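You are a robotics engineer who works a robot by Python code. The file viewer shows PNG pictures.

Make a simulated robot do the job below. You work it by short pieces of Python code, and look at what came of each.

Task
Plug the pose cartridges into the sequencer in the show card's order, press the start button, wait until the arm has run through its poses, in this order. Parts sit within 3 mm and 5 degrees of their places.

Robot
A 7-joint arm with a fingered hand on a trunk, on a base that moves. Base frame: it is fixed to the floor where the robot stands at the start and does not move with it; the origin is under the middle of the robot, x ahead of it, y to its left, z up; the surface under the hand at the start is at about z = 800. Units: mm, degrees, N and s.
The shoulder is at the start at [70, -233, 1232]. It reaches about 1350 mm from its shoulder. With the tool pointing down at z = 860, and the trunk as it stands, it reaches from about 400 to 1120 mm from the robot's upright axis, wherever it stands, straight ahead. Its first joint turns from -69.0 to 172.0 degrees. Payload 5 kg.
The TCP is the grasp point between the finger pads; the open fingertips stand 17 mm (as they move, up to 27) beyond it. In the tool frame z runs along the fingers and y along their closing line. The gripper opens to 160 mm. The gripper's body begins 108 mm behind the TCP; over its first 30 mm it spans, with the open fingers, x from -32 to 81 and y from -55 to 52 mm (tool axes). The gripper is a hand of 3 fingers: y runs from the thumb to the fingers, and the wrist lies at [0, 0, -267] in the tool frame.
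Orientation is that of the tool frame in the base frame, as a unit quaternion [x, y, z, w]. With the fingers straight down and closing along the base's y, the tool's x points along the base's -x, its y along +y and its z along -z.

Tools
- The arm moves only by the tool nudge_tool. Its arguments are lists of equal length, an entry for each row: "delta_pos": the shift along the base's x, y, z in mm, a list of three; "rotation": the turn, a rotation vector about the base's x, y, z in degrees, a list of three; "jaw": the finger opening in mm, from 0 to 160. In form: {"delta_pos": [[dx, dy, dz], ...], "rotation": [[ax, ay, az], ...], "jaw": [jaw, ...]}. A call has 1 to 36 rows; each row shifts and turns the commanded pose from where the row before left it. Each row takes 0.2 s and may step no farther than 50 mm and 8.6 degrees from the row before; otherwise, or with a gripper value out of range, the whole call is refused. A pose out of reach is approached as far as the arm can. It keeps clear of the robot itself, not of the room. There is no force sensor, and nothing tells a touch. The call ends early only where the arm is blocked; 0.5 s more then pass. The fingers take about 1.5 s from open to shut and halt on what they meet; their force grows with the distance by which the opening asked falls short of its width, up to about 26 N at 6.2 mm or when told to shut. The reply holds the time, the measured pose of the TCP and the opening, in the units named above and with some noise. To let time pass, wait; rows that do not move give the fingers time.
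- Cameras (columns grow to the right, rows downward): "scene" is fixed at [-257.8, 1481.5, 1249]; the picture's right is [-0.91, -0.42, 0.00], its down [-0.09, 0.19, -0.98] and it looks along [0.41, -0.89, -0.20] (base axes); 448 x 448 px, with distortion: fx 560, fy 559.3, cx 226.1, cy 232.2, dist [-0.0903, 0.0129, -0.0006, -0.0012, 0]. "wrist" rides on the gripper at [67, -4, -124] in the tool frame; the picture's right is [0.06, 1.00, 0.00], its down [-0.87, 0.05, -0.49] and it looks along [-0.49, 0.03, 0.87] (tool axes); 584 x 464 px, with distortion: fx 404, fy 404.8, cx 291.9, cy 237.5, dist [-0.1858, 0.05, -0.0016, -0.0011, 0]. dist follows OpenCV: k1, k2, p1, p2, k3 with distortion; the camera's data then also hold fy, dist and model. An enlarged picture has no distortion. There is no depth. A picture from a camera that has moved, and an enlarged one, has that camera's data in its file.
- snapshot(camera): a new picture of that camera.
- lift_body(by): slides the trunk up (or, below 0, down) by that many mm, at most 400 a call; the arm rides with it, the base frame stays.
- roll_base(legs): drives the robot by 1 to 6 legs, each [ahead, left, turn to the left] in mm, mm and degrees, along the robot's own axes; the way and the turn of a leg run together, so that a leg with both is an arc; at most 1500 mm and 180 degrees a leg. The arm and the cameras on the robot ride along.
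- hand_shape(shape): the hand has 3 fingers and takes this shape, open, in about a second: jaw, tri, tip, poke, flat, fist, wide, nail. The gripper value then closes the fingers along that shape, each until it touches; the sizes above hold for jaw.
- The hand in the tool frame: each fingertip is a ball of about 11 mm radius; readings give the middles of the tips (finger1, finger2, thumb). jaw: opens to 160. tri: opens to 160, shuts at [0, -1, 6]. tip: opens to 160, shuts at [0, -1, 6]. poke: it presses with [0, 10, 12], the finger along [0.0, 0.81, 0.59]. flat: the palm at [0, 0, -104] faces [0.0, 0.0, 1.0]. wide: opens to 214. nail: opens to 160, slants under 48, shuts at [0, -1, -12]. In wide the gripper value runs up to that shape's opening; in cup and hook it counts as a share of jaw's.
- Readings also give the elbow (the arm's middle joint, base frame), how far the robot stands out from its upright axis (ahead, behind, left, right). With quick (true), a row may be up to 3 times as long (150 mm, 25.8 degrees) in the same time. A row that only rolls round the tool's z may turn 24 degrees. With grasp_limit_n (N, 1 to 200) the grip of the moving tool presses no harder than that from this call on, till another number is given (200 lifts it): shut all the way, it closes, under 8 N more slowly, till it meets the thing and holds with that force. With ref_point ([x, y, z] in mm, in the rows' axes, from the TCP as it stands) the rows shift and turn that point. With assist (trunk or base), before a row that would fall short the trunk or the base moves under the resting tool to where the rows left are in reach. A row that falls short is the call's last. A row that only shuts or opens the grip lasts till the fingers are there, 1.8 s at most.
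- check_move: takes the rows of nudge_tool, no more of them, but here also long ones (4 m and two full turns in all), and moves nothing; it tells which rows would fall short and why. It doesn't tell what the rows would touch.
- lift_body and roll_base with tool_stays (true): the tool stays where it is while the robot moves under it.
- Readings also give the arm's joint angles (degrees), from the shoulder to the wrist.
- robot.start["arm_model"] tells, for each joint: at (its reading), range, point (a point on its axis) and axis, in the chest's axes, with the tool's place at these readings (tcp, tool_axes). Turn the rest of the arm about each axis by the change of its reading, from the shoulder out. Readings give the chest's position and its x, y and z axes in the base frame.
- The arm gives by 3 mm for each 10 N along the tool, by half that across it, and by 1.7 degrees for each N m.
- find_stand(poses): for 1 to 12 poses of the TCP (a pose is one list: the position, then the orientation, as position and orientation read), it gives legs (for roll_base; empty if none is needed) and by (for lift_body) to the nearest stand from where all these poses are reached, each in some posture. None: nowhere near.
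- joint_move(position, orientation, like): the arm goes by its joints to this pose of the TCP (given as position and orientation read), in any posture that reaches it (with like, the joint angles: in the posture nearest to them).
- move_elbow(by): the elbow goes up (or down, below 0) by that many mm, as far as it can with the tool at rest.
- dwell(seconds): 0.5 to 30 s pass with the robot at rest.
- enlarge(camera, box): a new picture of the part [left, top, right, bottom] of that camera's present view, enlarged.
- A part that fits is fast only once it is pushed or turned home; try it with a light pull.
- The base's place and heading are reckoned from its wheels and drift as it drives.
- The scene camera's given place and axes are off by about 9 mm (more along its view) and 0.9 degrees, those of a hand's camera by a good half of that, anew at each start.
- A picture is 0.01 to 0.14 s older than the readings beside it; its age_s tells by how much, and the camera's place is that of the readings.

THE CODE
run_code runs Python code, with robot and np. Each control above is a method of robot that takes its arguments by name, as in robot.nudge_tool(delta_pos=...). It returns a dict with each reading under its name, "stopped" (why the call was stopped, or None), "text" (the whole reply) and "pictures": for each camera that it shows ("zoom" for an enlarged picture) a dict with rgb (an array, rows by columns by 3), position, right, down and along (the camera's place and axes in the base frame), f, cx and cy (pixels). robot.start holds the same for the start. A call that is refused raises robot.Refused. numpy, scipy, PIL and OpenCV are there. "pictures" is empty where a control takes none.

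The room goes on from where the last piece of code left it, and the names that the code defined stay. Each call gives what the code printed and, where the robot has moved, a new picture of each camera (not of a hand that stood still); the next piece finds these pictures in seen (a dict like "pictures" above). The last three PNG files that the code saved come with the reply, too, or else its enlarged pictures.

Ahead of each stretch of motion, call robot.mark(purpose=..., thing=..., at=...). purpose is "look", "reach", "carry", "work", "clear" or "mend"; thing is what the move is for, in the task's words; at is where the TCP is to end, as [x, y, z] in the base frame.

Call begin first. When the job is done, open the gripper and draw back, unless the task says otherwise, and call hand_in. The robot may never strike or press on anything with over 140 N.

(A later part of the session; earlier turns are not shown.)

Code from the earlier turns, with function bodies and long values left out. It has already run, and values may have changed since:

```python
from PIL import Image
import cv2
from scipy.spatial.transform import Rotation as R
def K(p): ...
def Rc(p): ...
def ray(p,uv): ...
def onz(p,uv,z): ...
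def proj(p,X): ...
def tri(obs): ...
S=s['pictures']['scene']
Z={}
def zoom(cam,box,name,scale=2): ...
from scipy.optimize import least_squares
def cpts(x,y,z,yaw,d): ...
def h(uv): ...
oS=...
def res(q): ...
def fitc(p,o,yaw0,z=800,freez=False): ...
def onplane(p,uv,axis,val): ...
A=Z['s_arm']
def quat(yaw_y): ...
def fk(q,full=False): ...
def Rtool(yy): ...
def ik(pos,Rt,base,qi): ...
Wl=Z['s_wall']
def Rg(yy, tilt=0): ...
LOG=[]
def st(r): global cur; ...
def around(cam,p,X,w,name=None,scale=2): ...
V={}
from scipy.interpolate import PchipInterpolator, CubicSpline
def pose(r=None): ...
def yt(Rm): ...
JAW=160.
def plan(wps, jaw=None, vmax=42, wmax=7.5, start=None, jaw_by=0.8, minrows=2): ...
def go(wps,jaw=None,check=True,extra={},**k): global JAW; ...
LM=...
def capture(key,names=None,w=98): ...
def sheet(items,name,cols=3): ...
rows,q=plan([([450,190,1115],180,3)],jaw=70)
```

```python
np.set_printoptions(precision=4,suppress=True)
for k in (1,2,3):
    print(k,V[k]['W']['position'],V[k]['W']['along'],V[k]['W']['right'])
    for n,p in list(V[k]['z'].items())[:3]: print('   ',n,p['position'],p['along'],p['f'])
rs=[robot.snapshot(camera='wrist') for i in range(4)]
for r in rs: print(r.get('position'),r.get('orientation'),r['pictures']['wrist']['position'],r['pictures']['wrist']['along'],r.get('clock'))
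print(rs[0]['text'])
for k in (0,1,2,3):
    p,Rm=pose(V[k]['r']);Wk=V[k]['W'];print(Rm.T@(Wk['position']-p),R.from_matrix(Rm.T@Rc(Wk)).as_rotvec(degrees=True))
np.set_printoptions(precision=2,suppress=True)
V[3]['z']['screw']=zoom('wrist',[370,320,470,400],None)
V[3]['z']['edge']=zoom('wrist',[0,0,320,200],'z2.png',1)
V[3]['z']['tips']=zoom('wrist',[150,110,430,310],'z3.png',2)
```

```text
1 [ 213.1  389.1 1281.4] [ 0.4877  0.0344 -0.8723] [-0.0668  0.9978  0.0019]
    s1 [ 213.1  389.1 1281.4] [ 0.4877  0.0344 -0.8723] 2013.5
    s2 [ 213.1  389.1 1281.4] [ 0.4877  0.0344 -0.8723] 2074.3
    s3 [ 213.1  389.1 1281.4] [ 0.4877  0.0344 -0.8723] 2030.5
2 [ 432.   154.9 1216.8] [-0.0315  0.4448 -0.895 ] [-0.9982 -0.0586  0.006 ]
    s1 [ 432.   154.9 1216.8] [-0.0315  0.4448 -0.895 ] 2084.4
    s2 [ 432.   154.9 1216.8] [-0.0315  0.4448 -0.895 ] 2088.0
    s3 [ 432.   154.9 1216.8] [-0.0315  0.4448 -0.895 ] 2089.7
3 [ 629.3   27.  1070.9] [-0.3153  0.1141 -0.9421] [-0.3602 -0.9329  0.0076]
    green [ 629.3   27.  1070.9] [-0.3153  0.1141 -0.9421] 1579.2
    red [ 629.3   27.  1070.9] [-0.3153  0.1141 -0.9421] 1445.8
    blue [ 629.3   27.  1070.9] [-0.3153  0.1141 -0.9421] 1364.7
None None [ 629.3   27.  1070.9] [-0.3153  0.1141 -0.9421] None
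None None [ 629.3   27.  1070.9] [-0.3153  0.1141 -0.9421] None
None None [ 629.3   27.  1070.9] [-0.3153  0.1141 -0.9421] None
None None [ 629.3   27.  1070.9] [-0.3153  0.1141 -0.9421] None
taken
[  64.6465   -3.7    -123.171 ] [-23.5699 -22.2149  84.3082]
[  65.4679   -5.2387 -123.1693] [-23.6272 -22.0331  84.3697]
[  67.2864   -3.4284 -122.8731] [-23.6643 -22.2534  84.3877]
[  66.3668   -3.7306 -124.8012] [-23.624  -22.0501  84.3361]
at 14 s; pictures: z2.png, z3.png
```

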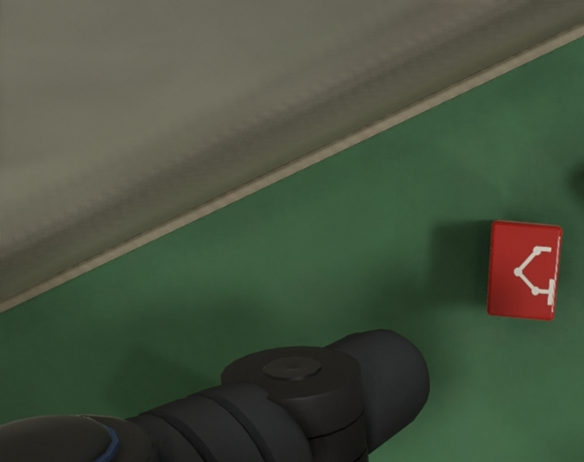

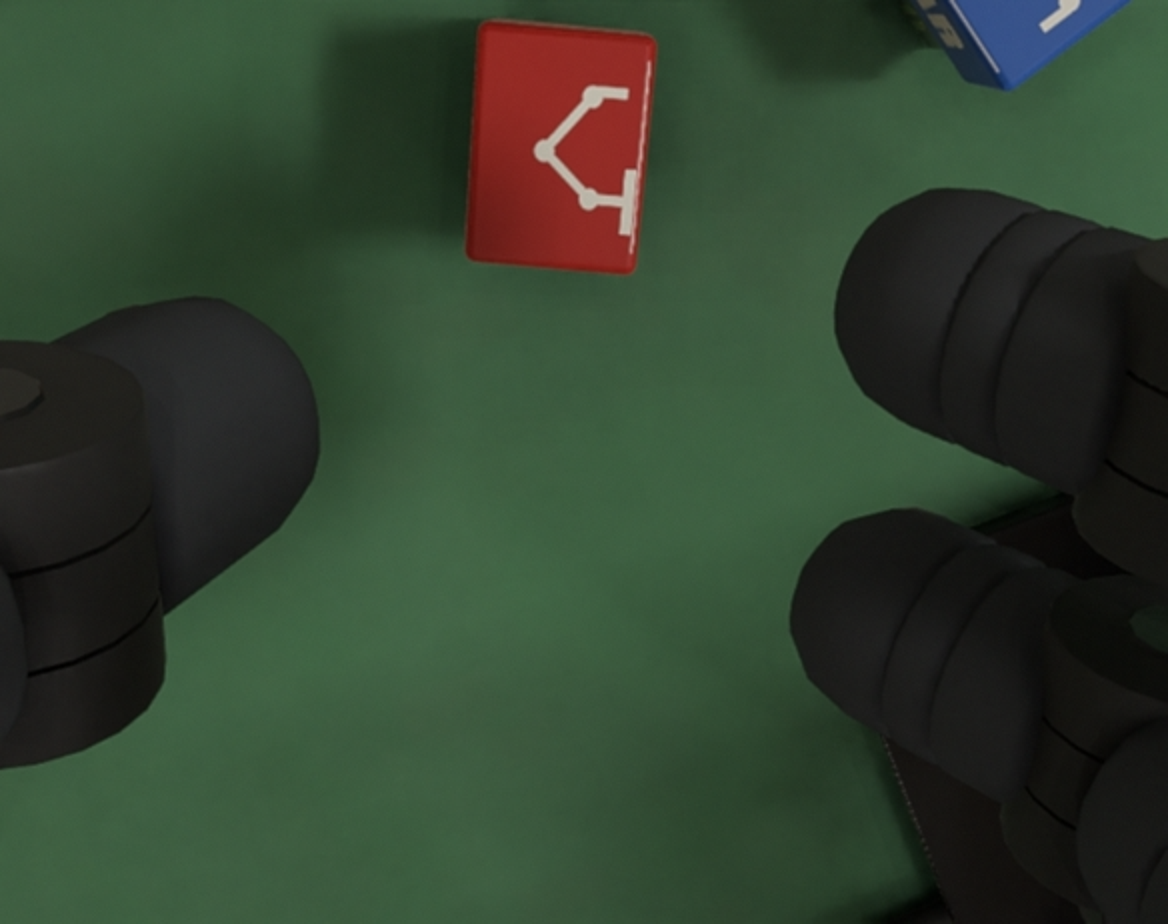

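```python
from scipy.ndimage import map_coordinates, gaussian_filter
from PIL import ImageDraw
# parameters
PR=dict(mr=np.zeros(3),mt=np.zeros(3),tz=np.array([798.]),head=np.array([32,23.5,24.1,17.5,1.5]),plug=np.array([21.2,32.3,21.5,0.]),
 seq=np.array([207,446,850,180.,53.]),col=np.array([29,43,30,14.]),led=np.array([34.,1.]),
 red=np.array([596,38,245.]),blue=np.array([598,-28,107.]),green=np.array([560,174,207.]),white=np.array([317,533,78.]),yellow=np.array([625,-238,95.]))
def cam(p,P,key=None):
    Rm=Rc(p);u,_,vt=np.linalg.svd(Rm);Rm=u@vt;o=np.array(p['position'],float)
    if key is not None and ('v',key) in P:
        d=P[('v',key)];o=o+d[:3];Rm=R.from_rotvec(d[3:],degrees=True).as_matrix()@Rm
    return o+Rm@P['mt'],Rm@R.from_rotvec(P['mr'],degrees=True).as_matrix()
def pz(p,C,X):
    c=(np.atleast_2d(X)-C[0])@C[1];return c[:,:2]/c[:,2:]*p['f']+[p['cx'],p['cy']]
def Rz(a): return R.from_euler('z',a,degrees=True).as_matrix()
def frame(obj,P,C=None):
    if obj[0]=='slot':
        x,y,z,a,pit=P['seq'];Rm=Rz(a);return np.array([x,y,z])+Rm[:,1]*pit*(obj[1]-1),Rm
    n=obj[1]
    if isinstance(n,tuple) and n[0]=='h':   # held: pose in the camera's frame
        d=P[n];return C[0]+C[1]@d[:3],C[1]@R.from_rotvec(d[3:],degrees=True).as_matrix()
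    if isinstance(n,tuple):                 # free pose
        d=P[n];return d[:3],R.from_rotvec([d[4],d[5],0],degrees=True).as_matrix()@Rz(d[3])
    x,y,a=P[n];return np.array([x,y,P['tz'][0]]),Rz(a)
def prism(obj,P):
    if obj[0]=='slot': wf,wb,d,hh=P['col'];z0,z1,r,o=-hh,0,0,0
    elif obj[0]=='head': w,d,hh,hp,r=P['head'];wf=wb=w-2*r;d=d-2*r;z0,z1,o=hp+r,hp+hh-r,0
    else: wf,wb,d,o=P['plug'];z0,z1,r=0,P['head'][3],0
    q=np.array([[d/2+o,-wf/2],[d/2+o,wf/2],[-d/2+o,wb/2],[-d/2+o,-wb/2]])
    return np.array([[*a,z0] for a in q]+[[*a,z1] for a in q]),r
ED=[(i,(i+1)%4,4,i) for i in range(4)]+[(4+i,4+(i+1)%4,5,i) for i in range(4)]+[(i,i+4,i,(i-1)%4) for i in range(4)]
def sil(obj,P,C,n=10):
    o,Rm=frame(obj,P,C);Vv,r=prism(obj,P);c=Rm.T@(C[0]-o);N=[];F=[]
    for i in range(4):
        e=Vv[(i+1)%4]-Vv[i];m=np.array([e[1],-e[0],0]);N.append(m/np.linalg.norm(m));F.append(Vv[i])
    N+=[np.array([0,0,-1.]),np.array([0,0,1.])];F+=[Vv[0],Vv[4]]
    vis=[N[i]@(c-F[i])>r for i in range(6)];out=[]
    for a,b,f1,f2 in ED:
        if vis[f1]==vis[f2]: continue
        e=Vv[b]-Vv[a];L=np.linalg.norm(e);e=e/L
        for t in np.linspace(.1,.9,max(3,int(n*L/25))):
            x=Vv[a]+t*(Vv[b]-Vv[a]);m=np.cross(e,x-c);m/=np.linalg.norm(m)
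            if m@(N[f1]+N[f2])<0:m=-m
            out.append((a,b,t,*m))
    return np.array(out)
def spts(obj,P,C,S_):
    o,Rm=frame(obj,P,C);Vv,r=prism(obj,P);a=S_[:,0].astype(int);b=S_[:,1].astype(int)
    X=Vv[a]+S_[:,2:3]*(Vv[b]-Vv[a])+r*S_[:,3:6];return o+X@Rm.T,S_[:,3:6]@Rm.T
def inside(p,C,obj,P,uv,m=3):
    X,_=spts(obj,P,C,sil(obj,P,C,20));o,Rm=frame(obj,P,C);Vv,r=prism(obj,P)
    hull=cv2.convexHull(np.r_[pz(p,C,X),pz(p,C,o+Vv@Rm.T)].astype(np.float32))
    return np.array([cv2.pointPolygonTest(hull,(float(a),float(b)),True)>-m for a,b in uv])
def feat(p,obj):
    key='_f'+obj[0]+str(COL.get(obj[1],obj[1]) if obj[0]=='head' else '')
    if key not in p:
        im=p['rgb'].astype(float);r,g,b=im[...,0],im[...,1],im[...,2];col=COL.get(obj[1],obj[1]) if obj[0]=='head' else None
        if obj[0] in('slot','plug'): f=-im.max(2)
        elif col=='red': f=r-g
        elif col=='blue': f=(b-g)*1.5
        elif col=='yellow': f=r-b
        elif col=='green': f=(g-(r+b)/2)*1.5
        else: f=r
        p[key]=gaussian_filter(f,1.)
    return p[key]
COL={}
def edges(key,tile,obj,P,rng,thr=2.5):
    p=V[key]['z'][tile];C=cam(p,P,key);S_=sil(obj,P,C);X,N=spts(obj,P,C,S_)
    uv=pz(p,C,X);e=pz(p,C,spts(obj,P,C,S_+[0,0,.01,0,0,0])[0])-uv;nn=np.c_[e[:,1],-e[:,0]];nn/=np.linalg.norm(nn,axis=1)[:,None]
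    nn*=np.sign(((pz(p,C,X+N*.1)-uv)*nn).sum(1))[:,None]
    ok=np.ones(len(uv),bool)
    if obj[0]=='plug': ok&=~inside(p,C,('head',obj[1]),P,uv,5)
    f=feat(p,obj);H,Wd=f.shape;pxmm=p['f']/((X[0]-C[0])@C[1][:,2]);ss=np.arange(-rng*pxmm-1,rng*pxmm+1.01,.25);E=uv.copy()
    for i in range(len(uv)):
        pts=uv[i]+ss[:,None]*nn[i]
        if pts.min()<2 or pts[:,0].max()>Wd-3 or pts[:,1].max()>H-3: ok[i]=False;continue
        tt=np.array([-nn[i,1],nn[i,0]]);pr=np.mean([map_coordinates(f,(pts+k*tt)[:,::-1].T,order=1) for k in(-2,-1,0,1,2)],0)
        g=-(pr[8:]-pr[:-8])/2;j=g.argmax()
        if g[j]<thr or j in(0,len(g)-1): ok[i]=False;continue
        lo,hi=max(0,j-4),min(len(g),j+5);w=np.maximum(g[lo:hi]-g[j]*.6,0);E[i]=uv[i]+nn[i]*(ss[4:-4][lo:hi]@w/w.sum())
    return dict(key=key,p=p,obj=obj,S=S_[ok],E=E[ok],n=nn[ok],pxmm=pxmm,uv=uv)
PTS=[]   # (view,tile,landmark,uv)
def lmk(n,P):
    if n[0]=='led':
        o,Rm=frame(('slot',n[1]),P);return o+Rm@[-P['led'][0],0,-P['col'][3]+P['led'][1]]
    if n[0]=='cor':
        o,Rm=frame(('slot',n[1]),P);return o+Rm@prism(('slot',1),P)[0][4+n[2]]
    if n[0]=='c':
        o,Rm=frame(('head',n[1]),P);w,d,hh,hp,r=P['head'];k=n[2];return o+Rm@[(d/2-.4)*(1 if k[1]=='f' else -1),(w/2-.4)*(1 if k[2]=='r' else -1),dict(T=hp+hh-.4,H=hp+.4,P=0)[k[0]]]
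    return P[n]
PRI=dict(mr=(np.zeros(3),.6),mt=(np.zeros(3),5.),tz=(800,8.))
def solve(P,free,EO,pts,sv=(.25,.04)):
    sizes=[len(P[k]) for k in free];ix=np.r_[0,np.cumsum(sizes)];x0=np.concatenate([P[k] for k in free])
    def un(x):
        Q=dict(P)
        for k,a,b in zip(free,ix[:-1],ix[1:]): Q[k]=x[a:b]
        return Q
    def rr(x,sep=False):
        Q=un(x);r=[];cc={}
        def gc(key,p):
            if key not in cc: cc[key]=cam(p,Q,key)
            return cc[key]
        for e in EO:
            if len(e['S'])==0: r.append(np.zeros(0));continue
            C=gc(e['key'],e['p']);r.append(((pz(e['p'],C,spts(e['obj'],Q,C,e['S'])[0])-e['E'])*e['n']).sum(1)/e['pxmm']/.2)
        for key,tile,n,uv,*w in pts:
            p=V[key]['z'][tile];r.append((pz(p,gc(key,p),lmk(n,Q))[0]-uv)/(w[0] if w else 1.))
        if sep: return r
        r=[np.sign(a)*np.sqrt(2*np.sqrt(1+a*a)-2) for a in r]
        for k in free:
            if k in PRI: r.append((Q[k]-PRI[k][0])/PRI[k][1])
            elif k[0]=='v': r.append(Q[k]/np.repeat(sv,3))
            else: r.append((Q[k]-P[k])/30)
        return np.concatenate(r)
    g=least_squares(rr,x0,x_scale='jac',max_nfev=30);Q=un(g.x)
    cov=np.linalg.inv(g.jac.T@g.jac);sd=np.sqrt(np.diag(cov))
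    return Q,rr(g.x,True),{k:sd[a:b] for k,a,b in zip(free,ix[:-1],ix[1:])}
def add(key,tile,n,uv,w=1.):
    PTS.append((key,tile,n,np.array(uv,float),w))
    if n[0]=='p' and n not in PR: PR[n]=onz(V[key]['z'][tile],uv,838)
for i,uv in enumerate([(257,301),(275.5,284),(294.5,275),(311.5,272),(326,275)]): add(1,'s%d'%(i+1),('led',i+1),uv)
add(2,'s1',('led',1),(139.5,165.5));add(2,'s5',('led',5),(85,180))
add(1,'s6',('p','done'),(284,374));add(2,'s6',('p','done'),(49,85))
for n,a,b in [('w1',(280,233),(290,220)),('w2',(259,280.5),(249,212)),('w3',(290,304),(226,235))]: add(1,'white',('p',n),a);add(2,'white',('p',n),b)
for n,a,b in [('g1',(293,250),(228,195)),('g2',(331,252.5),(237,258)),('g3',(302,232.5),(264,219))]: add(1,'green',('p',n),a);add(2,'green',('p',n),b)
TMP=[]
def tmp(key,tile,n,uv): TMP.append((key,tile,n,np.array(uv,float),3.))
# slot frame: x to the front (-x of base), y to the right seen from the front (-y of base); corners 0 fl,1 fr,2 br,3 bl
for j,uv in enumerate([(359,21),(212,15),(169,194),(387,204)]): tmp(1,'s2',('cor',2,j),uv)
for j,uv in enumerate([(334,33),(198,27),(190,192),(388,200)]): tmp(1,'s5',('cor',5,j),uv)
for j,uv in enumerate([(324,274),(366,135),(224,89)]): tmp(2,'s5',('cor',5,j),uv)
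tmp(2,'s1',('cor',1,3),(209,279))
for k,uv in dict(Tbr=(194,34),Tfr=(352,47),Tfl=(330,261),Tbl=(180,246)).items(): tmp(3,'red',('c','red',k),uv)
for k,uv in dict(Hbl=(360,167),Pbl=(389,134)).items(): tmp(1,'red',('c','red',k),uv)
for k,uv in dict(Tfl=(161,106),Tbl=(290,4),Tbr=(396,179),Tfr=(273,273)).items(): tmp(3,'blue',('c','blue',k),uv)
for k,uv in dict(Tfr=(219,238),Tbr=(272,303),Tbl=(372,263),Tfl=(316,203)).items(): tmp(1,'green',('c','green',k),uv)
for k,uv in dict(Tfr=(226,71),Tbr=(116,134),Tbl=(222,316),Tfl=(330,257)).items(): tmp(2,'green',('c','green',k),uv)
for k,uv in dict(Tfr=(367,209),Tbr=(258,177),Tbl=(198,328),Tfl=(302,358)).items(): tmp(1,'white',('c','white',k),uv)
for k,uv in dict(Tfr=(303,272),Tbr=(336,200),Tbl=(211,174),Tfl=(177,246)).items(): tmp(2,'white',('c','white',k),uv)
for k in (1,2,3): PR[('v',k)]=np.zeros(6)
def allfree(): return ['mr','mt','tz','seq','col','led','red','blue','green','white']+[k for k in PR if k[0] in('p','v') and isinstance(k,tuple)]
PR,rs,sd=solve(PR,allfree(),[],PTS+TMP)
for k in sd: print(k,PR[k],sd[k])
print(np.array([np.linalg.norm(a) for a in rs]))
```

```text
mr [-0.2  -0.12 -0.71] [0.08 0.17 0.24]
mt [0.09 4.87 2.75] [1.55 1.99 3.48]
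tz [801.92] [3.96]
seq [213.87 441.05 851.49 182.01  52.83] [1.   1.27 4.   0.27 0.18]
col [25.99 39.82 28.17 14.64] [ 0.46  0.52  0.31 21.21]
led [28.85  0.37] [ 0.2  21.21]
red [607.01  39.71 244.39] [1.12 1.06 0.78]
blue [611.38 -25.98 107.32] [1.36 1.23 0.74]
green [571.16 175.23 208.47] [1.   0.76 0.71]
white [326.15 527.66  78.99] [1.08 0.99 0.81]
('p', 'done') [271.64 157.83 837.95] [1.11 1.27 3.98]
('p', 'w1') [318.8  525.5  843.93] [1.06 0.96 3.99]
('p', 'w2') [328.56 523.43 844.1 ] [1.03 0.93 3.98]
('p', 'w3') [332.83 530.77 844.15] [1.06 0.93 3.98]
('p', 'g1') [570.53 174.93 843.04] [1.09 0.74 4.01]
('p', 'g2') [569.97 184.78 843.57] [1.05 0.72 4.01]
('p', 'g3') [564.6  178.21 843.35] [1.07 0.72 4.  ]
('v', 1) [ 0.02  0.02 -0.05 -0.   -0.01 -0.01] [0.25 0.25 0.24 0.04 0.04 0.03]
('v', 2) [ 0.   -0.04  0.08 -0.01  0.    0.01] [0.25 0.24 0.23 0.04 0.04 0.03]
('v', 3) [-0.03  0.03 -0.03  0.    0.   -0.  ] [0.25 0.25 0.25 0.04 0.04 0.04]
[0.41 0.38 0.27 0.2  0.14 0.17 0.04 0.43 0.37 0.48 0.56 0.   0.   0.35
 0.41 0.21 0.14 0.77 0.48 0.36 0.24 0.28 0.14 0.28 0.07 0.28 0.14 0.22
 0.47 0.28 0.37 0.44 0.28 0.73 1.4  1.   0.91 0.92 0.13 0.62 0.72 0.25
 0.12 0.71 0.32 0.74 1.47 0.05 0.49 0.13 0.37 0.29 0.77 0.22 0.53 0.47
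 0.29 1.06 0.31]
at 14 s; pictures: none, as the robot has not moved
```

```python
EL=[(1,'s%d'%i,('slot',i)) for i in range(1,6)]+[(2,'s5',('slot',5)),(3,'red',('head','red')),(3,'blue',('head','blue')),(1,'white',('head','white')),(2,'white',('head','white')),(1,'green',('head','green')),(2,'green',('head','green')),(1,'white',('plug','white')),(2,'white',('plug','white')),(1,'green',('plug','green'))]
def draw(key,tile,EO,P,extra=None):
    p=V[key]['z'][tile];im=Image.fromarray((255*(p['rgb']/255.)**.7).astype(np.uint8));d=ImageDraw.Draw(im);C=cam(p,P,key)
    for e in EO:
        if e['p'] is p:
            for u,v in pz(p,C,spts(e['obj'],P,C,sil(e['obj'],P,C,25))[0]): d.point((u,v),fill=(255,255,0))
            for u,v in e['E']: d.ellipse([u-1,v-1,u+1,v+1],fill=(255,0,255))
    if extra: extra(d,p,C)
    return dict(rgb=np.array(im))
PRI['head']=(np.array([32,23.5,24.1,17.5,1.5]),np.array([1,1,1,1,.5]));PRI['plug']=(np.array([21.2,32.3,21.5,0]),1.)
for rng in (1.5,.7):
    EO=[edges(*e,PR,rng) for e in EL]
    PR,rs,sd=solve(PR,allfree()+['head','plug'],EO,PTS+TMP)
for k in sd: print(k,PR[k],sd[k])
print([(e['key'],e['obj'],len(a),round(float(np.median(np.abs(a)))*.2,2)) for e,a in zip(EO,rs)])
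MT=np.array([66.5,-4,-123.8]);MR=R.from_rotvec([-23.62,-22.14,84.35],degrees=True).as_matrix()
def toolpose(p):
    Rm=cam(p,dict(mr=np.zeros(3),mt=np.zeros(3)))[1]@MR.T;return np.array(p['position'])-Rm@MT,Rm
def tips(key):
    def f(d,p,C):
        o,Rm=toolpose(p)
        for t in V[key]['r']['fingertips']:
            X=o+Rm@t;v=X-C[0];a=np.cross(v,[0,0,1]);a/=np.linalg.norm(a);b=np.cross(v,a);b/=np.linalg.norm(b)
            for u,w in pz(p,C,[X+11*(a*np.cos(k)+b*np.sin(k)) for k in np.linspace(0,6.28,80)]): d.point((u,w),fill=(0,255,255))
    return f
sheet([draw(*a,EO,PR) for a in [(1,'s1'),(1,'s5'),(2,'s5'),(3,'red'),(3,'blue'),(1,'white'),(2,'white'),(2,'green')]]+[draw(3,'tips',EO,PR,tips(3))],'z1.png')
```

```text
mr [-0.11 -0.39 -0.82] [0.06 0.14 0.21]
mt [2.96 4.36 2.54] [1.22 1.9  3.44]
tz [799.87] [3.86]
seq [212.63 441.47 850.49 181.98  53.09] [0.68 1.18 3.86 0.24 0.11]
col [25.81 39.89 28.57 14.74] [0.1  0.12 0.07 0.15]
led [28.88 -0.09] [0.1  0.34]
red [607.13  37.77 244.39] [0.98 0.81 0.33]
blue [611.62 -28.23 106.94] [1.2  0.91 0.35]
green [570.9  174.36 208.49] [0.85 0.57 0.29]
white [325.01 527.66  78.98] [0.85 0.82 0.31]
('p', 'done') [270.37 157.05 837.26] [0.99 1.   3.88]
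('p', 'w1') [317.57 525.54 842.83] [0.86 0.88 3.88]
('p', 'w2') [327.32 523.46 843.03] [0.85 0.84 3.87]
('p', 'w3') [331.6  530.77 843.11] [0.87 0.83 3.88]
('p', 'g1') [570.24 174.11 841.97] [0.9  0.58 3.89]
('p', 'g2') [569.69 184.   842.43] [0.87 0.57 3.89]
('p', 'g3') [564.26 177.41 842.32] [0.88 0.56 3.88]
('v', 1) [-0.01 -0.02 -0.43 -0.05 -0.01 -0.01] [0.25 0.25 0.22 0.04 0.03 0.03]
('v', 2) [-0.    0.05  0.6   0.02  0.04  0.01] [0.25 0.24 0.2  0.03 0.04 0.03]
('v', 3) [ 0.01 -0.03 -0.16 -0.02 -0.03  0.  ] [0.25 0.24 0.24 0.04 0.04 0.04]
head [31.95 24.01 24.83 17.78  1.52] [0.1  0.1  0.14 0.14 0.13]
plug [20.86 30.85 21.97 -0.27] [0.35 0.17 0.12 0.07]
[(1, ('slot', 1), 57, 0.05), (1, ('slot', 2), 47, 0.04), (1, ('slot', 3), 47, 0.03), (1, ('slot', 4), 57, 0.02), (1, ('slot', 5), 57, 0.04), (2, ('slot', 5), 55, 0.08), (3, ('head', 'red'), 54, 0.07), (3, ('head', 'blue'), 46, 0.08), (1, ('head', 'white'), 54, 0.04), (2, ('head', 'white'), 51, 0.07), (1, ('head', 'green'), 54, 0.09), (2, ('head', 'green'), 53, 0.05), (1, ('plug', 'white'), 7, 0.13), (2, ('plug', 'white'), 12, 0.08), (1, ('plug', 'green'), 27, 0.05)]
at 14 s; pictures: z1.png
```

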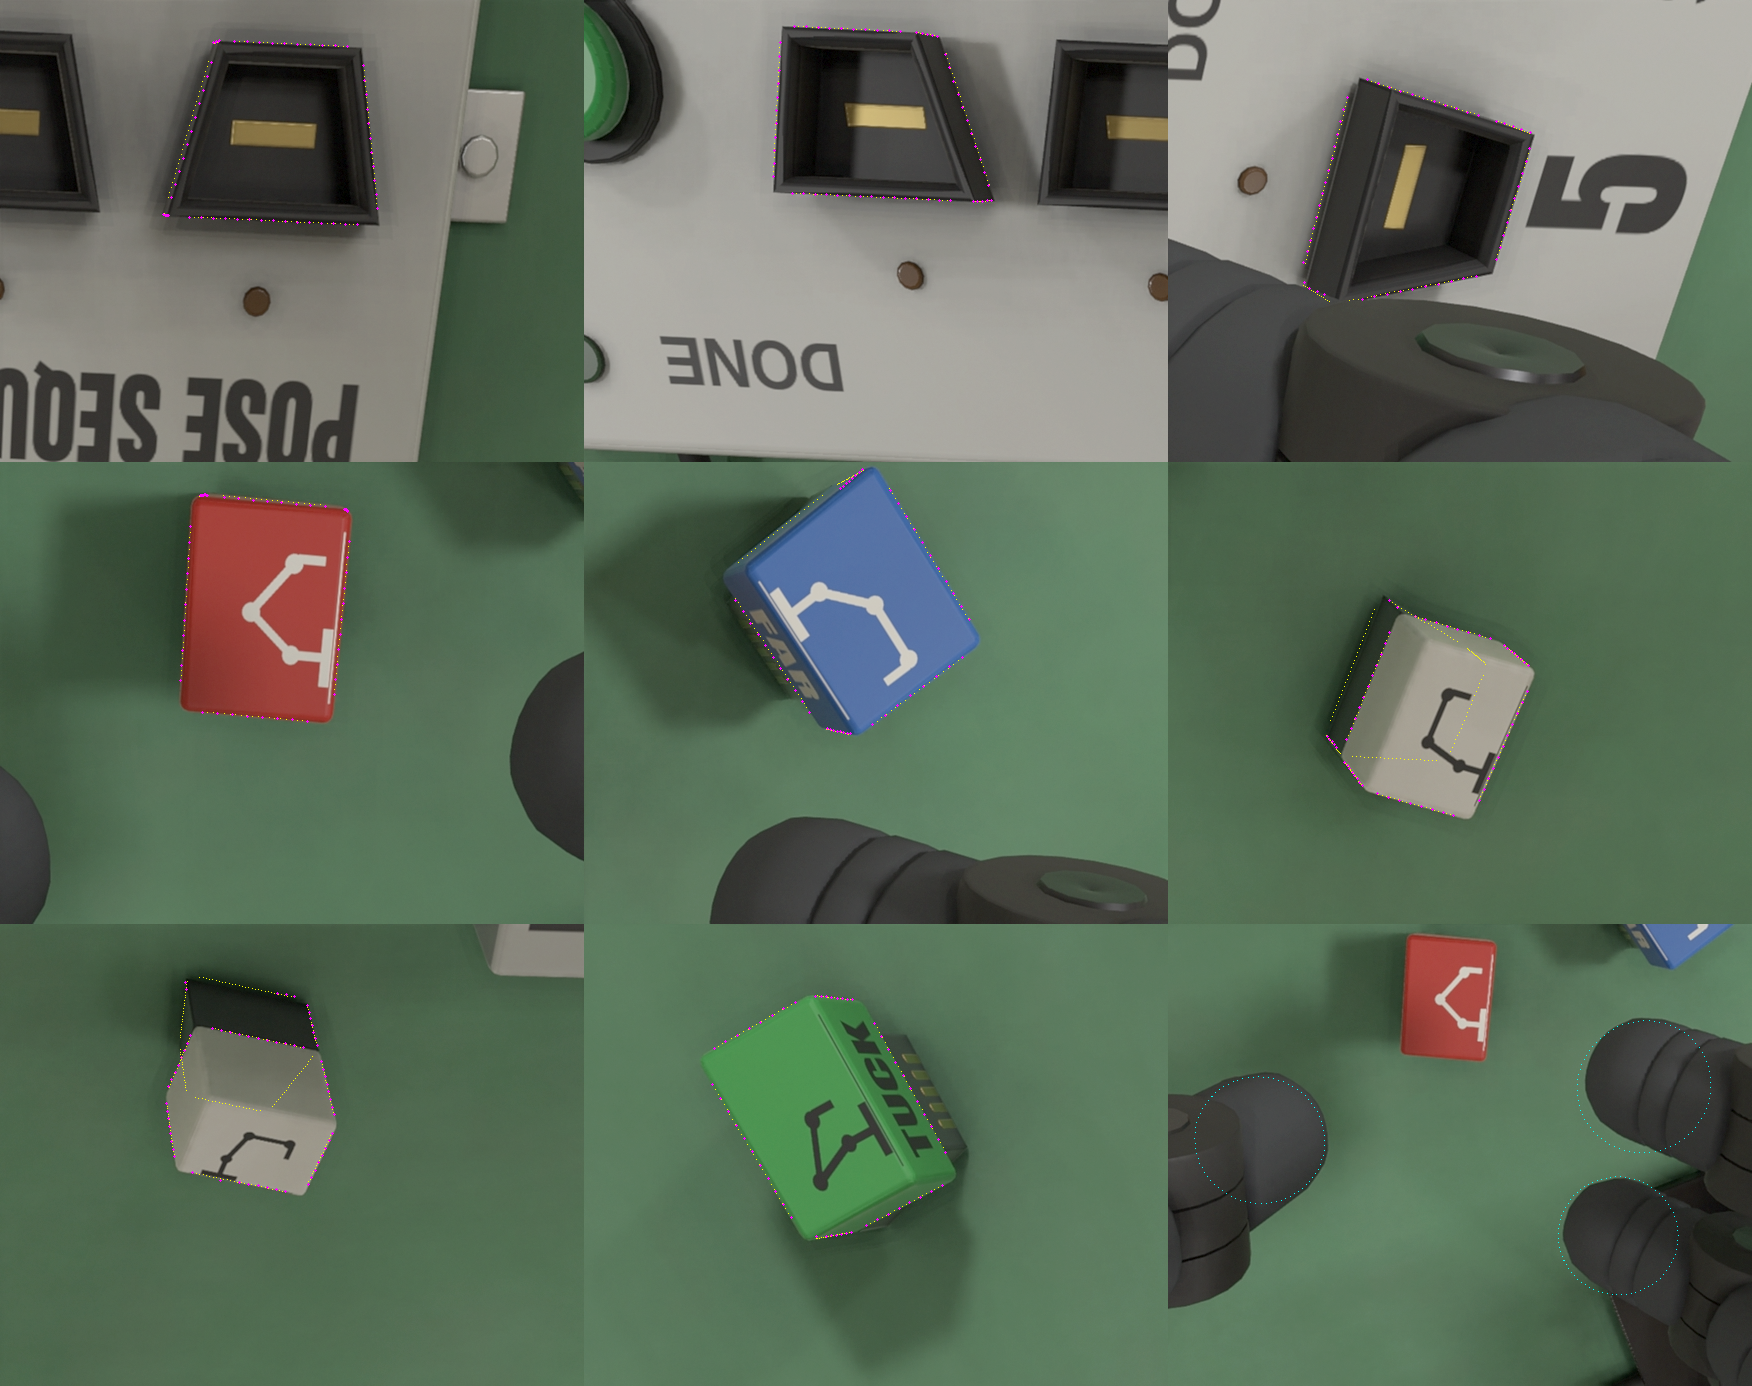

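```python
def onzc(key,tile,uv,z,P=None):
    P=P or PR;p=V[key]['z'][tile];o,Rm=cam(p,P,key);v=Rm@[(uv[0]-p['cx'])/p['f'],(uv[1]-p['cy'])/p['f'],1];return o+v*(z-o[2])/v[2]
print('table outer edge',onzc(3,'edge',(0,301),798),onzc(3,'edge',(583,25),798))
SO=[(Z['s_white'],('c','white',k),uv) for k,uv in oS.items() if k[0]!='P']
SO+=[(Z['s_redblue'],('c','blue',k),uv) for k,uv in dict(Tfl=(497,240),Tfr=(708,247),Tbr=(739,208),Tbl=(534,202),Hfr=(709,404)).items()]
SO+=[(Z['s_redblue'],('c','red',k),uv) for k,uv in dict(Tbl=(414,352),Tbr=(291,313),Tfr=(423,290),Tfl=(546,326),Hbl=(417,519)).items()]
Z['s_seq']=zoom('scene',[210,265,290,325],'z1.png')
Z['s_hand3']=zoom('scene',[140,130,220,240],'z2.png')
```

```text
table outer edge [670.22 251.59 798.  ] [678.85 -11.95 798.  ]
at 14 s; pictures: z1.png, z2.png
```

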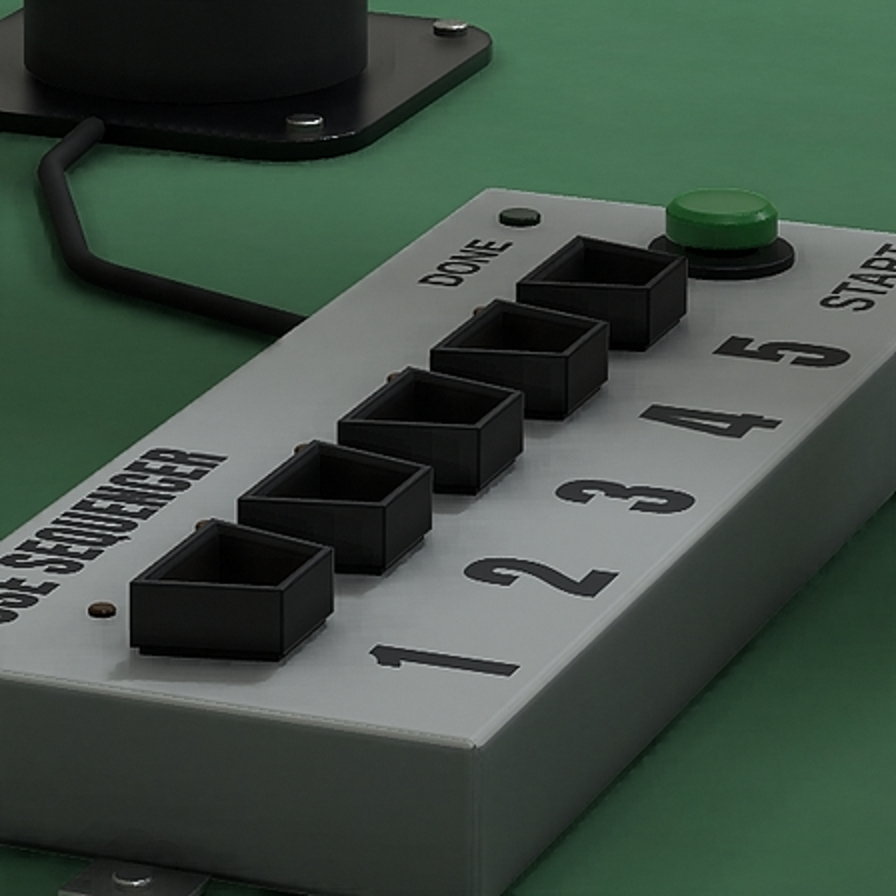

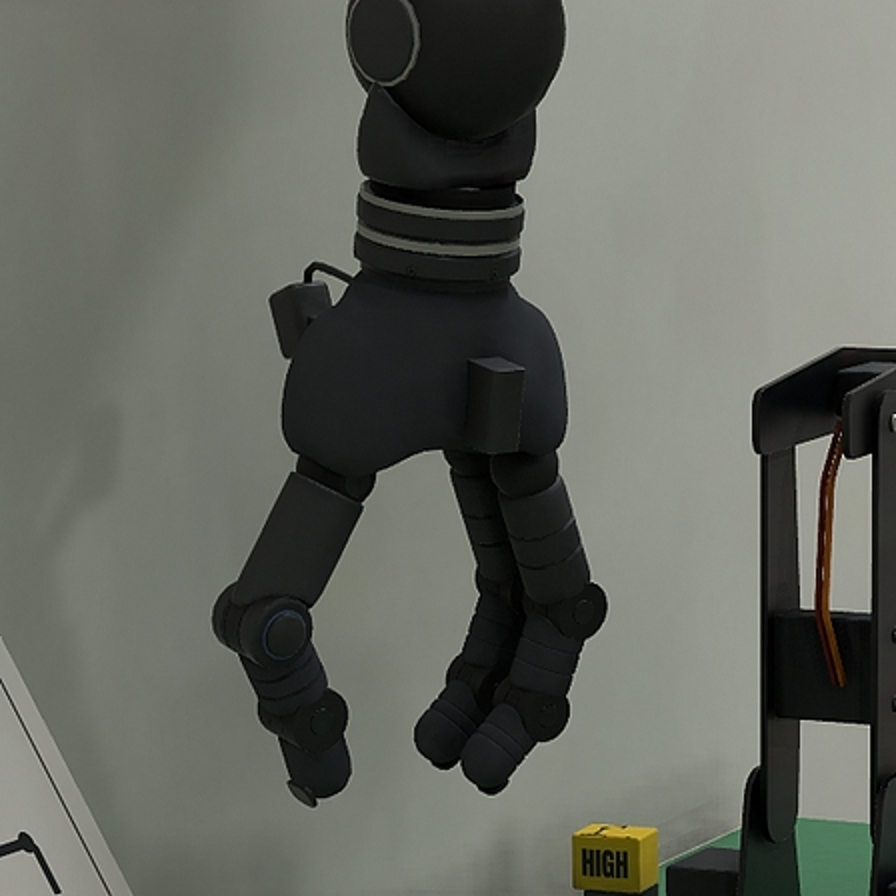

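```python
SO+=[(Z['s_seq'],n,uv) for n,uv in [(('cor',1,3),(130,584)),(('cor',1,0),(283,592)),(('cor',1,1),(332,546)),(('cor',1,2),(212,520)),(('cor',5,3),(516,284)),(('cor',5,0),(644,289)),(('cor',5,1),(688,256)),(('cor',5,2),(580,236)),(('p','done'),(520,214))]]
def scam(d):
    o,Rm=cam(S,dict(mr=np.zeros(3),mt=np.zeros(3)));return o+d[:3],R.from_rotvec(d[3:],degrees=True).as_matrix()@Rm
def rr(d):
    C=scam(d);return np.r_[np.concatenate([(pz(p,C,lmk(n,PR))[0]-h(uv))/p['f']*1400/.3 for p,n,uv in SO]),d[:3]/10,d[3:]/1]
g=least_squares(rr,np.zeros(6));print(g.x,np.abs(g.fun).max());SC=scam(g.x)
def sray(p,uv): return SC[1]@[(uv[0]-p['cx'])/p['f'],(uv[1]-p['cy'])/p['f'],1]
def sonz(p,uv,z,ax=2):
    v=sray(p,uv);return SC[0]+v*(z-SC[0][ax])/v[ax]
print('skirt',[sonz(Wl,h(uv),0) for uv in [(440,895),(641,656)]])
oy=dict(Tfl=(273,253),Tfr=(523,268),Tbr=(591,230),Tbl=(352,211),Hfr=(525,472),Hfl=(278,452))
g=least_squares(lambda x:np.concatenate([pz(Z['s_yellow'],SC,lmk(('c','yellow',k),{**PR,'yellow':x}))[0]-h(uv) for k,uv in oy.items()]),PR['yellow']);print('yellow',g.x,np.abs(g.fun).max());PR['yellow']=g.x
print('toy plate',[sonz(A,h(uv),800) for uv in [(150,775),(445,812),(552,740)]],sonz(A,h((354,745)),803))
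print('servo',[sonz(A,h(uv),-62,1) for uv in [(201,572),(201,612),(508,578),(283,135)]])
print('toy tip',sonz(A,h((540,102)),430,0))
print('button',sonz(Z['s_seq'],h((722,203)),221,0))
for k in (1,2,3):
    o,Rm=toolpose(V[k]['W']);print(o,V[k]['r']['position'],np.round(yt(Rm),2))
```

```text
[-5.86 -5.54  0.83  0.15 -0.13  0.49] 4.261930826480848
skirt [array([685.24, -42.93,   0.  ]), array([ 693.54, -264.17,    0.  ])]
yellow [ 646.41 -240.86   96.09] 1.7774254563014154
toy plate [array([519.62,   4.46, 800.  ]), array([385.76,   5.57, 800.  ]), array([ 390.25, -117.39,  800.  ])] [458.69 -64.4  803.  ]
servo [array([529.17, -62.  , 871.84]), array([529.37, -62.  , 854.38]), array([387.54, -62.  , 882.1 ]), array([ 489.08,  -62.  , 1059.66])]
toy tip [ 430.   -195.19 1063.06]
button [221.   153.6  845.04]
[ 279.19  393.53 1157.39] [278.3, 394.6, 1158.1] [90.24  0.18 -0.07]
[ 427.95  214.89 1089.72] [428.4, 215.5, 1090.5] [179.77   2.98  -0.13]
[587.57  42.29 937.52] [587.9, 42.6, 936.6] [245.35   9.87   0.21]
at 14 s; pictures: none, as the robot has not moved
```

```python
def pose(r=None):
    if r is not None: return np.array(r['position'],float),R.from_quat(r['orientation']).as_matrix()
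    return toolpose(robot.snapshot(camera='wrist')['pictures']['wrist'])
def grasp_tcp(n,tilt,hz=32):
    x,y,a=PR[n];return np.array([x,y,PR['tz'][0]+hz])-Rg(a,tilt)@[0,-.7,5.8]
def upd():
    for n in ('red','blue','green','white','yellow'): LM[n]=[PR[n][0],PR[n][1],828]
    for i in range(1,6): LM['s%d'%i]=list(frame(('slot',i),PR)[0]+[5,0,-4])
upd()
G=grasp_tcp('red',10);print(G)
robot.mark(purpose='reach',thing='LOW cartridge',at=[float(a) for a in G])
go([(G+[0,0,45],PR['red'][2],10),(G,PR['red'][2],10)],jaw=34,vmax=24,jaw_by=.5)
print(pose()[0])
capture(4,['red','blue'])
V[4]['z']['tips']=zoom('wrist',[150,110,430,330],None)
EL4=[(4,'red',('head','red'))]
PR[('v',4)]=np.zeros(6)
EO4=[edges(*e,PR,1.5) for e in EL4]
sheet([draw(4,'red',EO4,PR,tips(4)),draw(4,'tips',EO4,PR,tips(4))],'z1.png',2)
```

```text
[605.92  37.57 837.58]
{'stopped': None, 'clock': 15.8, 'position': [603.6, 38.5, 834.3], 'orientation': [0.972, -0.22, 0.085, 0.021], 'width': 32.3, 'fingertips': [[14.9, 26.9, 5.6], [-15.3, 27.6, 5.8], [0.5, -28.3, 4.9]], 'joint angles': [110.6, 25.8, -127.2, 99.5, -61.1, 3.5, -83.2], 'elbow': [334.9, -245.7, 1391.6], 'robot x, y, heading': [-229.8, 198.0, 0.3], 'chest position': [-224.1, 197.1, 1231.6]}
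rows 7 yaw/tilt [244.48  10.09  -0.1 ]
[603.76  38.13 833.17]
captured 4 ['red', 'blue']
at 16 s; pictures: scene, wrist, z1.png
```

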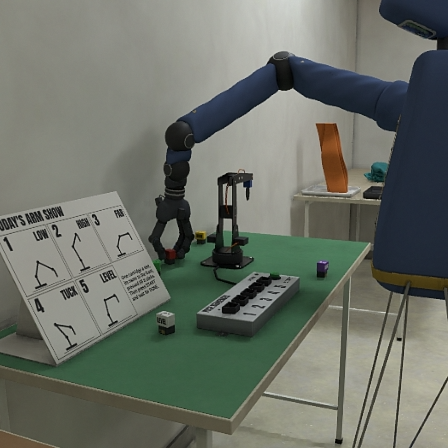

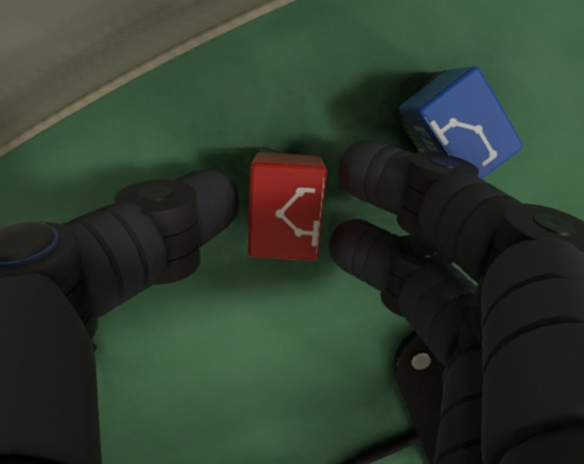

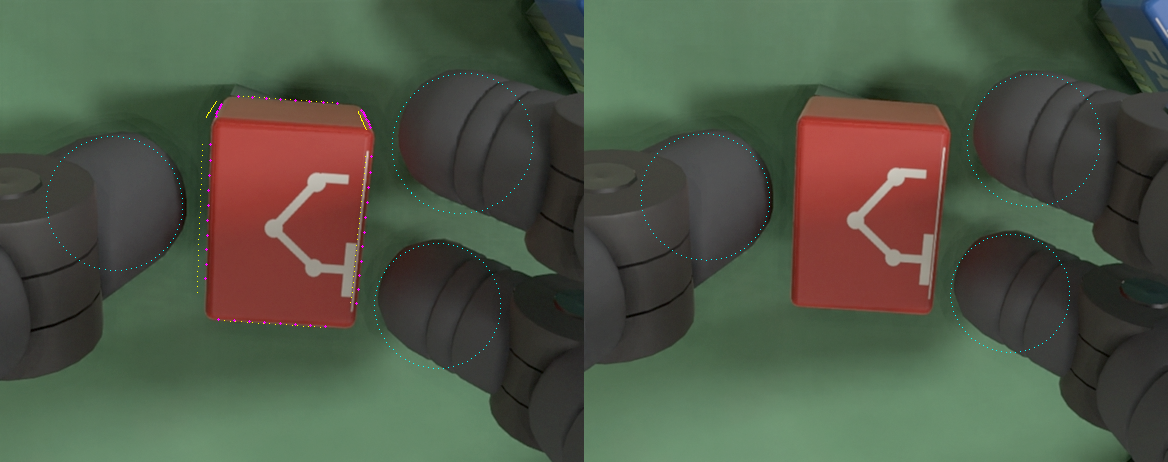

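```python
EL+=[(4,'red',('head','red')),(4,'blue',('head','blue'))]
for rng in (1.5,.7):
    EO=[edges(*e,PR,rng) for e in EL]
    PR,rs,sd=solve(PR,allfree()+['head','plug'],EO,PTS+TMP)
for k in sd:
    if k[0]!='p' or k=='plug': print(k,PR[k],sd[k])
print([(e['key'],e['obj'],len(a),round(float(np.median(np.abs(a)))*.2,2)) for e,a in zip(EO,rs)])
upd();G=grasp_tcp('red',10);p,Rm=pose();print(G,p,Rm.T@(G-p))
sheet([draw(4,'red',EO,PR,tips(4)),draw(4,'blue',EO,PR,tips(4))],'z1.png',2)
```

```text
mr [-0.19 -0.32 -0.82] [0.05 0.13 0.21]
mt [2.6  3.43 1.11] [1.19 1.87 3.41]
tz [798.95] [3.8]
seq [211.57 441.68 849.41 182.    53.35] [0.58 1.16 3.8  0.24 0.08]
col [25.93 40.08 28.71 14.87] [0.09 0.1  0.05 0.15]
led [29.04  0.07] [0.09 0.33]
red [607.59  37.1  244.44] [0.94 0.75 0.29]
blue [612.19 -29.02 107.1 ] [1.16 0.79 0.31]
green [571.61 173.49 208.47] [0.83 0.52 0.29]
white [324.47 528.34  78.96] [0.83 0.75 0.31]
('v', 1) [-0.07 -0.02 -0.15 -0.06 -0.01 -0.02] [0.25 0.25 0.21 0.04 0.03 0.03]
('v', 2) [ 0.04  0.11  0.42 -0.    0.01  0.02] [0.24 0.24 0.19 0.03 0.04 0.03]
('v', 3) [-0.32 -0.35 -0.9  -0.03  0.01  0.01] [0.2  0.2  0.2  0.04 0.04 0.04]
('v', 4) [ 0.34  0.26  0.62 -0.02  0.01 -0.01] [0.2  0.2  0.22 0.04 0.04 0.04]
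head [32.15 24.12 25.   17.83  1.57] [0.08 0.07 0.12 0.14 0.11]
plug [21.13 30.98 22.04 -0.31] [0.31 0.16 0.12 0.07]
[(1, ('slot', 1), 58, 0.05), (1, ('slot', 2), 48, 0.04), (1, ('slot', 3), 48, 0.04), (1, ('slot', 4), 58, 0.03), (1, ('slot', 5), 58, 0.04), (2, ('slot', 5), 56, 0.07), (3, ('head', 'red'), 54, 0.06), (3, ('head', 'blue'), 45, 0.07), (1, ('head', 'white'), 54, 0.06), (2, ('head', 'white'), 51, 0.05), (1, ('head', 'green'), 54, 0.08), (2, ('head', 'green'), 53, 0.07), (1, ('plug', 'white'), 7, 0.16), (2, ('plug', 'white'), 14, 0.07), (1, ('plug', 'green'), 27, 0.06), (4, ('head', 'red'), 54, 0.09), (4, ('head', 'blue'), 42, 0.06)]
[606.38  36.9  836.66] [603.76  38.13 833.17] [ 3.46 -0.01 -2.93]
at 16 s; pictures: z1.png
```

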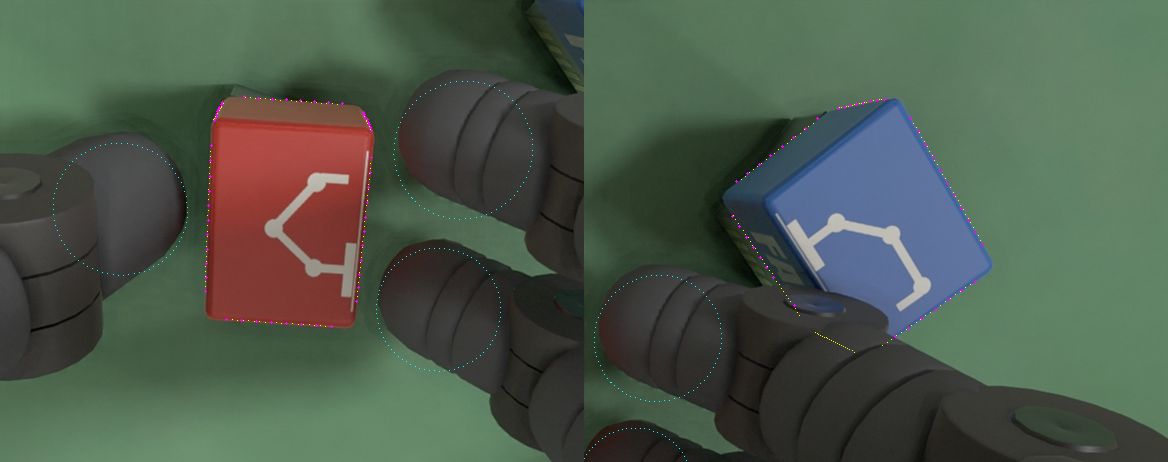

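```python
# tool-fixed landmarks
_lmk0=lmk
def tool_in_cam(P):  # tool frame expressed in the true camera frame
    Rm=MR@R.from_rotvec(P['mr'],degrees=True).as_matrix();o=MT+MR@P['mt'];return o,Rm   # true camera in the tool frame
TP=[(4,'red',[0,-28.3,5],(116,201)),(4,'red',[15,27.2,5.7],(464,139)),(4,'red',[-15,27.2,5.7],(440,302)),
    (3,'tips',[0,-33.4,5],(93,213)),(3,'tips',[15,31.8,6],(481,159)),(3,'tips',[-15,31.8,6],(453,311))]
def solve(P,free,EO,pts,sv=(.6,.06)):
    sizes=[len(P[k]) for k in free];ix=np.r_[0,np.cumsum(sizes)];x0=np.concatenate([P[k] for k in free])
    def un(x):
        Q=dict(P)
        for k,a,b in zip(free,ix[:-1],ix[1:]): Q[k]=x[a:b]
        return Q
    def rr(x,sep=False):
        Q=un(x);r=[];cc={}
        def gc(key,p):
            if key not in cc: cc[key]=cam(p,Q,key)
            return cc[key]
        for e in EO:
            if len(e['S'])==0: r.append(np.zeros(0));continue
            C=gc(e['key'],e['p']);r.append(((pz(e['p'],C,spts(e['obj'],Q,C,e['S'])[0])-e['E'])*e['n']).sum(1)/e['pxmm']/.2)
        for key,tile,n,uv,*w in pts:
            p=V[key]['z'][tile];r.append((pz(p,gc(key,p),lmk(n,Q))[0]-uv)/(w[0] if w else 1.))
        if 'mt' in free:
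            Ct=tool_in_cam(Q)
            for key,tile,X,uv in TP: r.append((pz(V[key]['z'][tile],Ct,np.array(X,float))[0]-uv)/4.)
        if sep: return r
        r=[np.sign(a)*np.sqrt(2*np.sqrt(1+a*a)-2) for a in r]
        for k in free:
            if k in PRI: r.append((Q[k]-PRI[k][0])/PRI[k][1])
            elif k[0]=='v': r.append(Q[k]/np.repeat(sv,3))
            else: r.append((Q[k]-P[k])/30)
        return np.concatenate(r)
    g=least_squares(rr,x0,x_scale='jac',max_nfev=30);Q=un(g.x)
    cov=np.linalg.inv(g.jac.T@g.jac);sd=np.sqrt(np.diag(cov))
    return Q,rr(g.x,True),{k:sd[a:b] for k,a,b in zip(free,ix[:-1],ix[1:])}
PR,rs,sd=solve(PR,allfree()+['head','plug'],EO,PTS+TMP)
for k in sd:
    if k[0]!='p' or k=='plug': print(k,PR[k],sd[k])
print(np.array(rs[-6:]).T*4)
def truetool(key):
    o,Rm=cam(V[key]['W'],PR,key);ct,cr=tool_in_cam(PR);Rt=Rm@cr.T;return o-Rt@ct,Rt
upd();G=grasp_tcp('red',10);p,Rm=truetool(4);print(G,p,Rm.T@(G-p))
```

```text
mr [-0.07 -0.37 -0.73] [0.06 0.09 0.14]
mt [2.63 5.01 2.68] [0.42 0.35 1.14]
tz [799.74] [1.17]
seq [212.95 441.47 850.97 181.92  53.03] [0.78 0.83 1.11 0.15 0.1 ]
col [25.78 39.84 28.54 14.78] [0.1  0.12 0.06 0.15]
led [28.86 -0.17] [0.1  0.34]
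red [606.47  37.65 244.39] [0.55 0.51 0.23]
blue [610.94 -27.98 106.94] [0.65 0.57 0.24]
green [570.88 174.12 208.42] [0.62 0.54 0.23]
white [325.42 527.65  78.86] [0.91 0.74 0.25]
('v', 1) [-0.23  0.22 -0.64 -0.09 -0.03 -0.  ] [0.55 0.56 0.42 0.05 0.05 0.04]
('v', 2) [-0.04 -0.08  0.67 -0.02  0.04 -0.  ] [0.49 0.47 0.38 0.05 0.05 0.04]
('v', 3) [-0.36 -0.41 -1.42 -0.02 -0.03 -0.  ] [0.43 0.43 0.38 0.06 0.06 0.05]
('v', 4) [ 0.63  0.27  1.39 -0.03  0.03  0.  ] [0.44 0.43 0.44 0.06 0.06 0.05]
head [31.94 23.94 24.9  17.75  1.48] [0.09 0.08 0.12 0.14 0.11]
plug [21.01 30.84 21.96 -0.27] [0.31 0.17 0.12 0.07]
[[ 1.37  1.24 -3.03  1.76 -1.94 -3.17]
 [ 2.49  0.86 -0.78  2.9   0.19 -0.04]]
[605.26  37.45 837.45] [604.33  38.32 834.57] [ 1.71  0.39 -2.62]
at 16 s; pictures: none, as the robot has not moved
```

```python
print(LOG[-1]['pictures']['wrist']['position'],V[4]['W']['position'])
d=G-p
r=st(robot.nudge_tool(delta_pos=[[float(a) for a in d],[0,0,0],[0,0,0]],rotation=[[0,0,0]]*3,jaw=[34,26,12]));JAW=12.
capture(5,['red'])
PR[('v',5)]=np.zeros(6)
sheet([V[4]['z']['red'],V[5]['z']['red']],'z1.png',2)
```

```text
Traceback (most recent call last):
  File "code24", line 2, in <module>
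    print(LOG[-1]['pictures']['wrist']['position'],V[4]['W']['position'])
          ~~~~~~~~~~~~~~~~~~~^^^^^^^^^
KeyError: 'wrist'
at 16 s; pictures: none, as the robot has not moved
```

```python
d=G-p
r=st(robot.nudge_tool(delta_pos=[[float(a) for a in d],[0,0,0],[0,0,0]],rotation=[[0,0,0]]*3,jaw=[34,26,12]));JAW=12.
capture(5,['red'])
PR[('v',5)]=np.zeros(6)
print(pose()[0])
sheet([V[4]['z']['red'],V[5]['z']['red']],'z1.png',2)
```

```text
{'stopped': None, 'clock': 17.4, 'position': [605.1, 37.0, 838.5], 'orientation': [0.971, -0.223, 0.085, 0.02], 'width': 21.6, 'fingertips': [[14.8, 21.0, 6.4], [-15.1, 21.4, 6.6], [-0.3, -19.3, 4.7]], 'joint angles': [110.8, 26.0, -127.1, 99.3, -61.3, 3.9, -83.2], 'elbow': [334.3, -249.4, 1393.3], 'robot x, y, heading': [-229.8, 198.0, 0.3], 'chest position': [-224.1, 197.1, 1231.6]}
captured 5 ['red']
[606.08  37.33 838.37]
at 17 s; pictures: scene, wrist, z1.png
```

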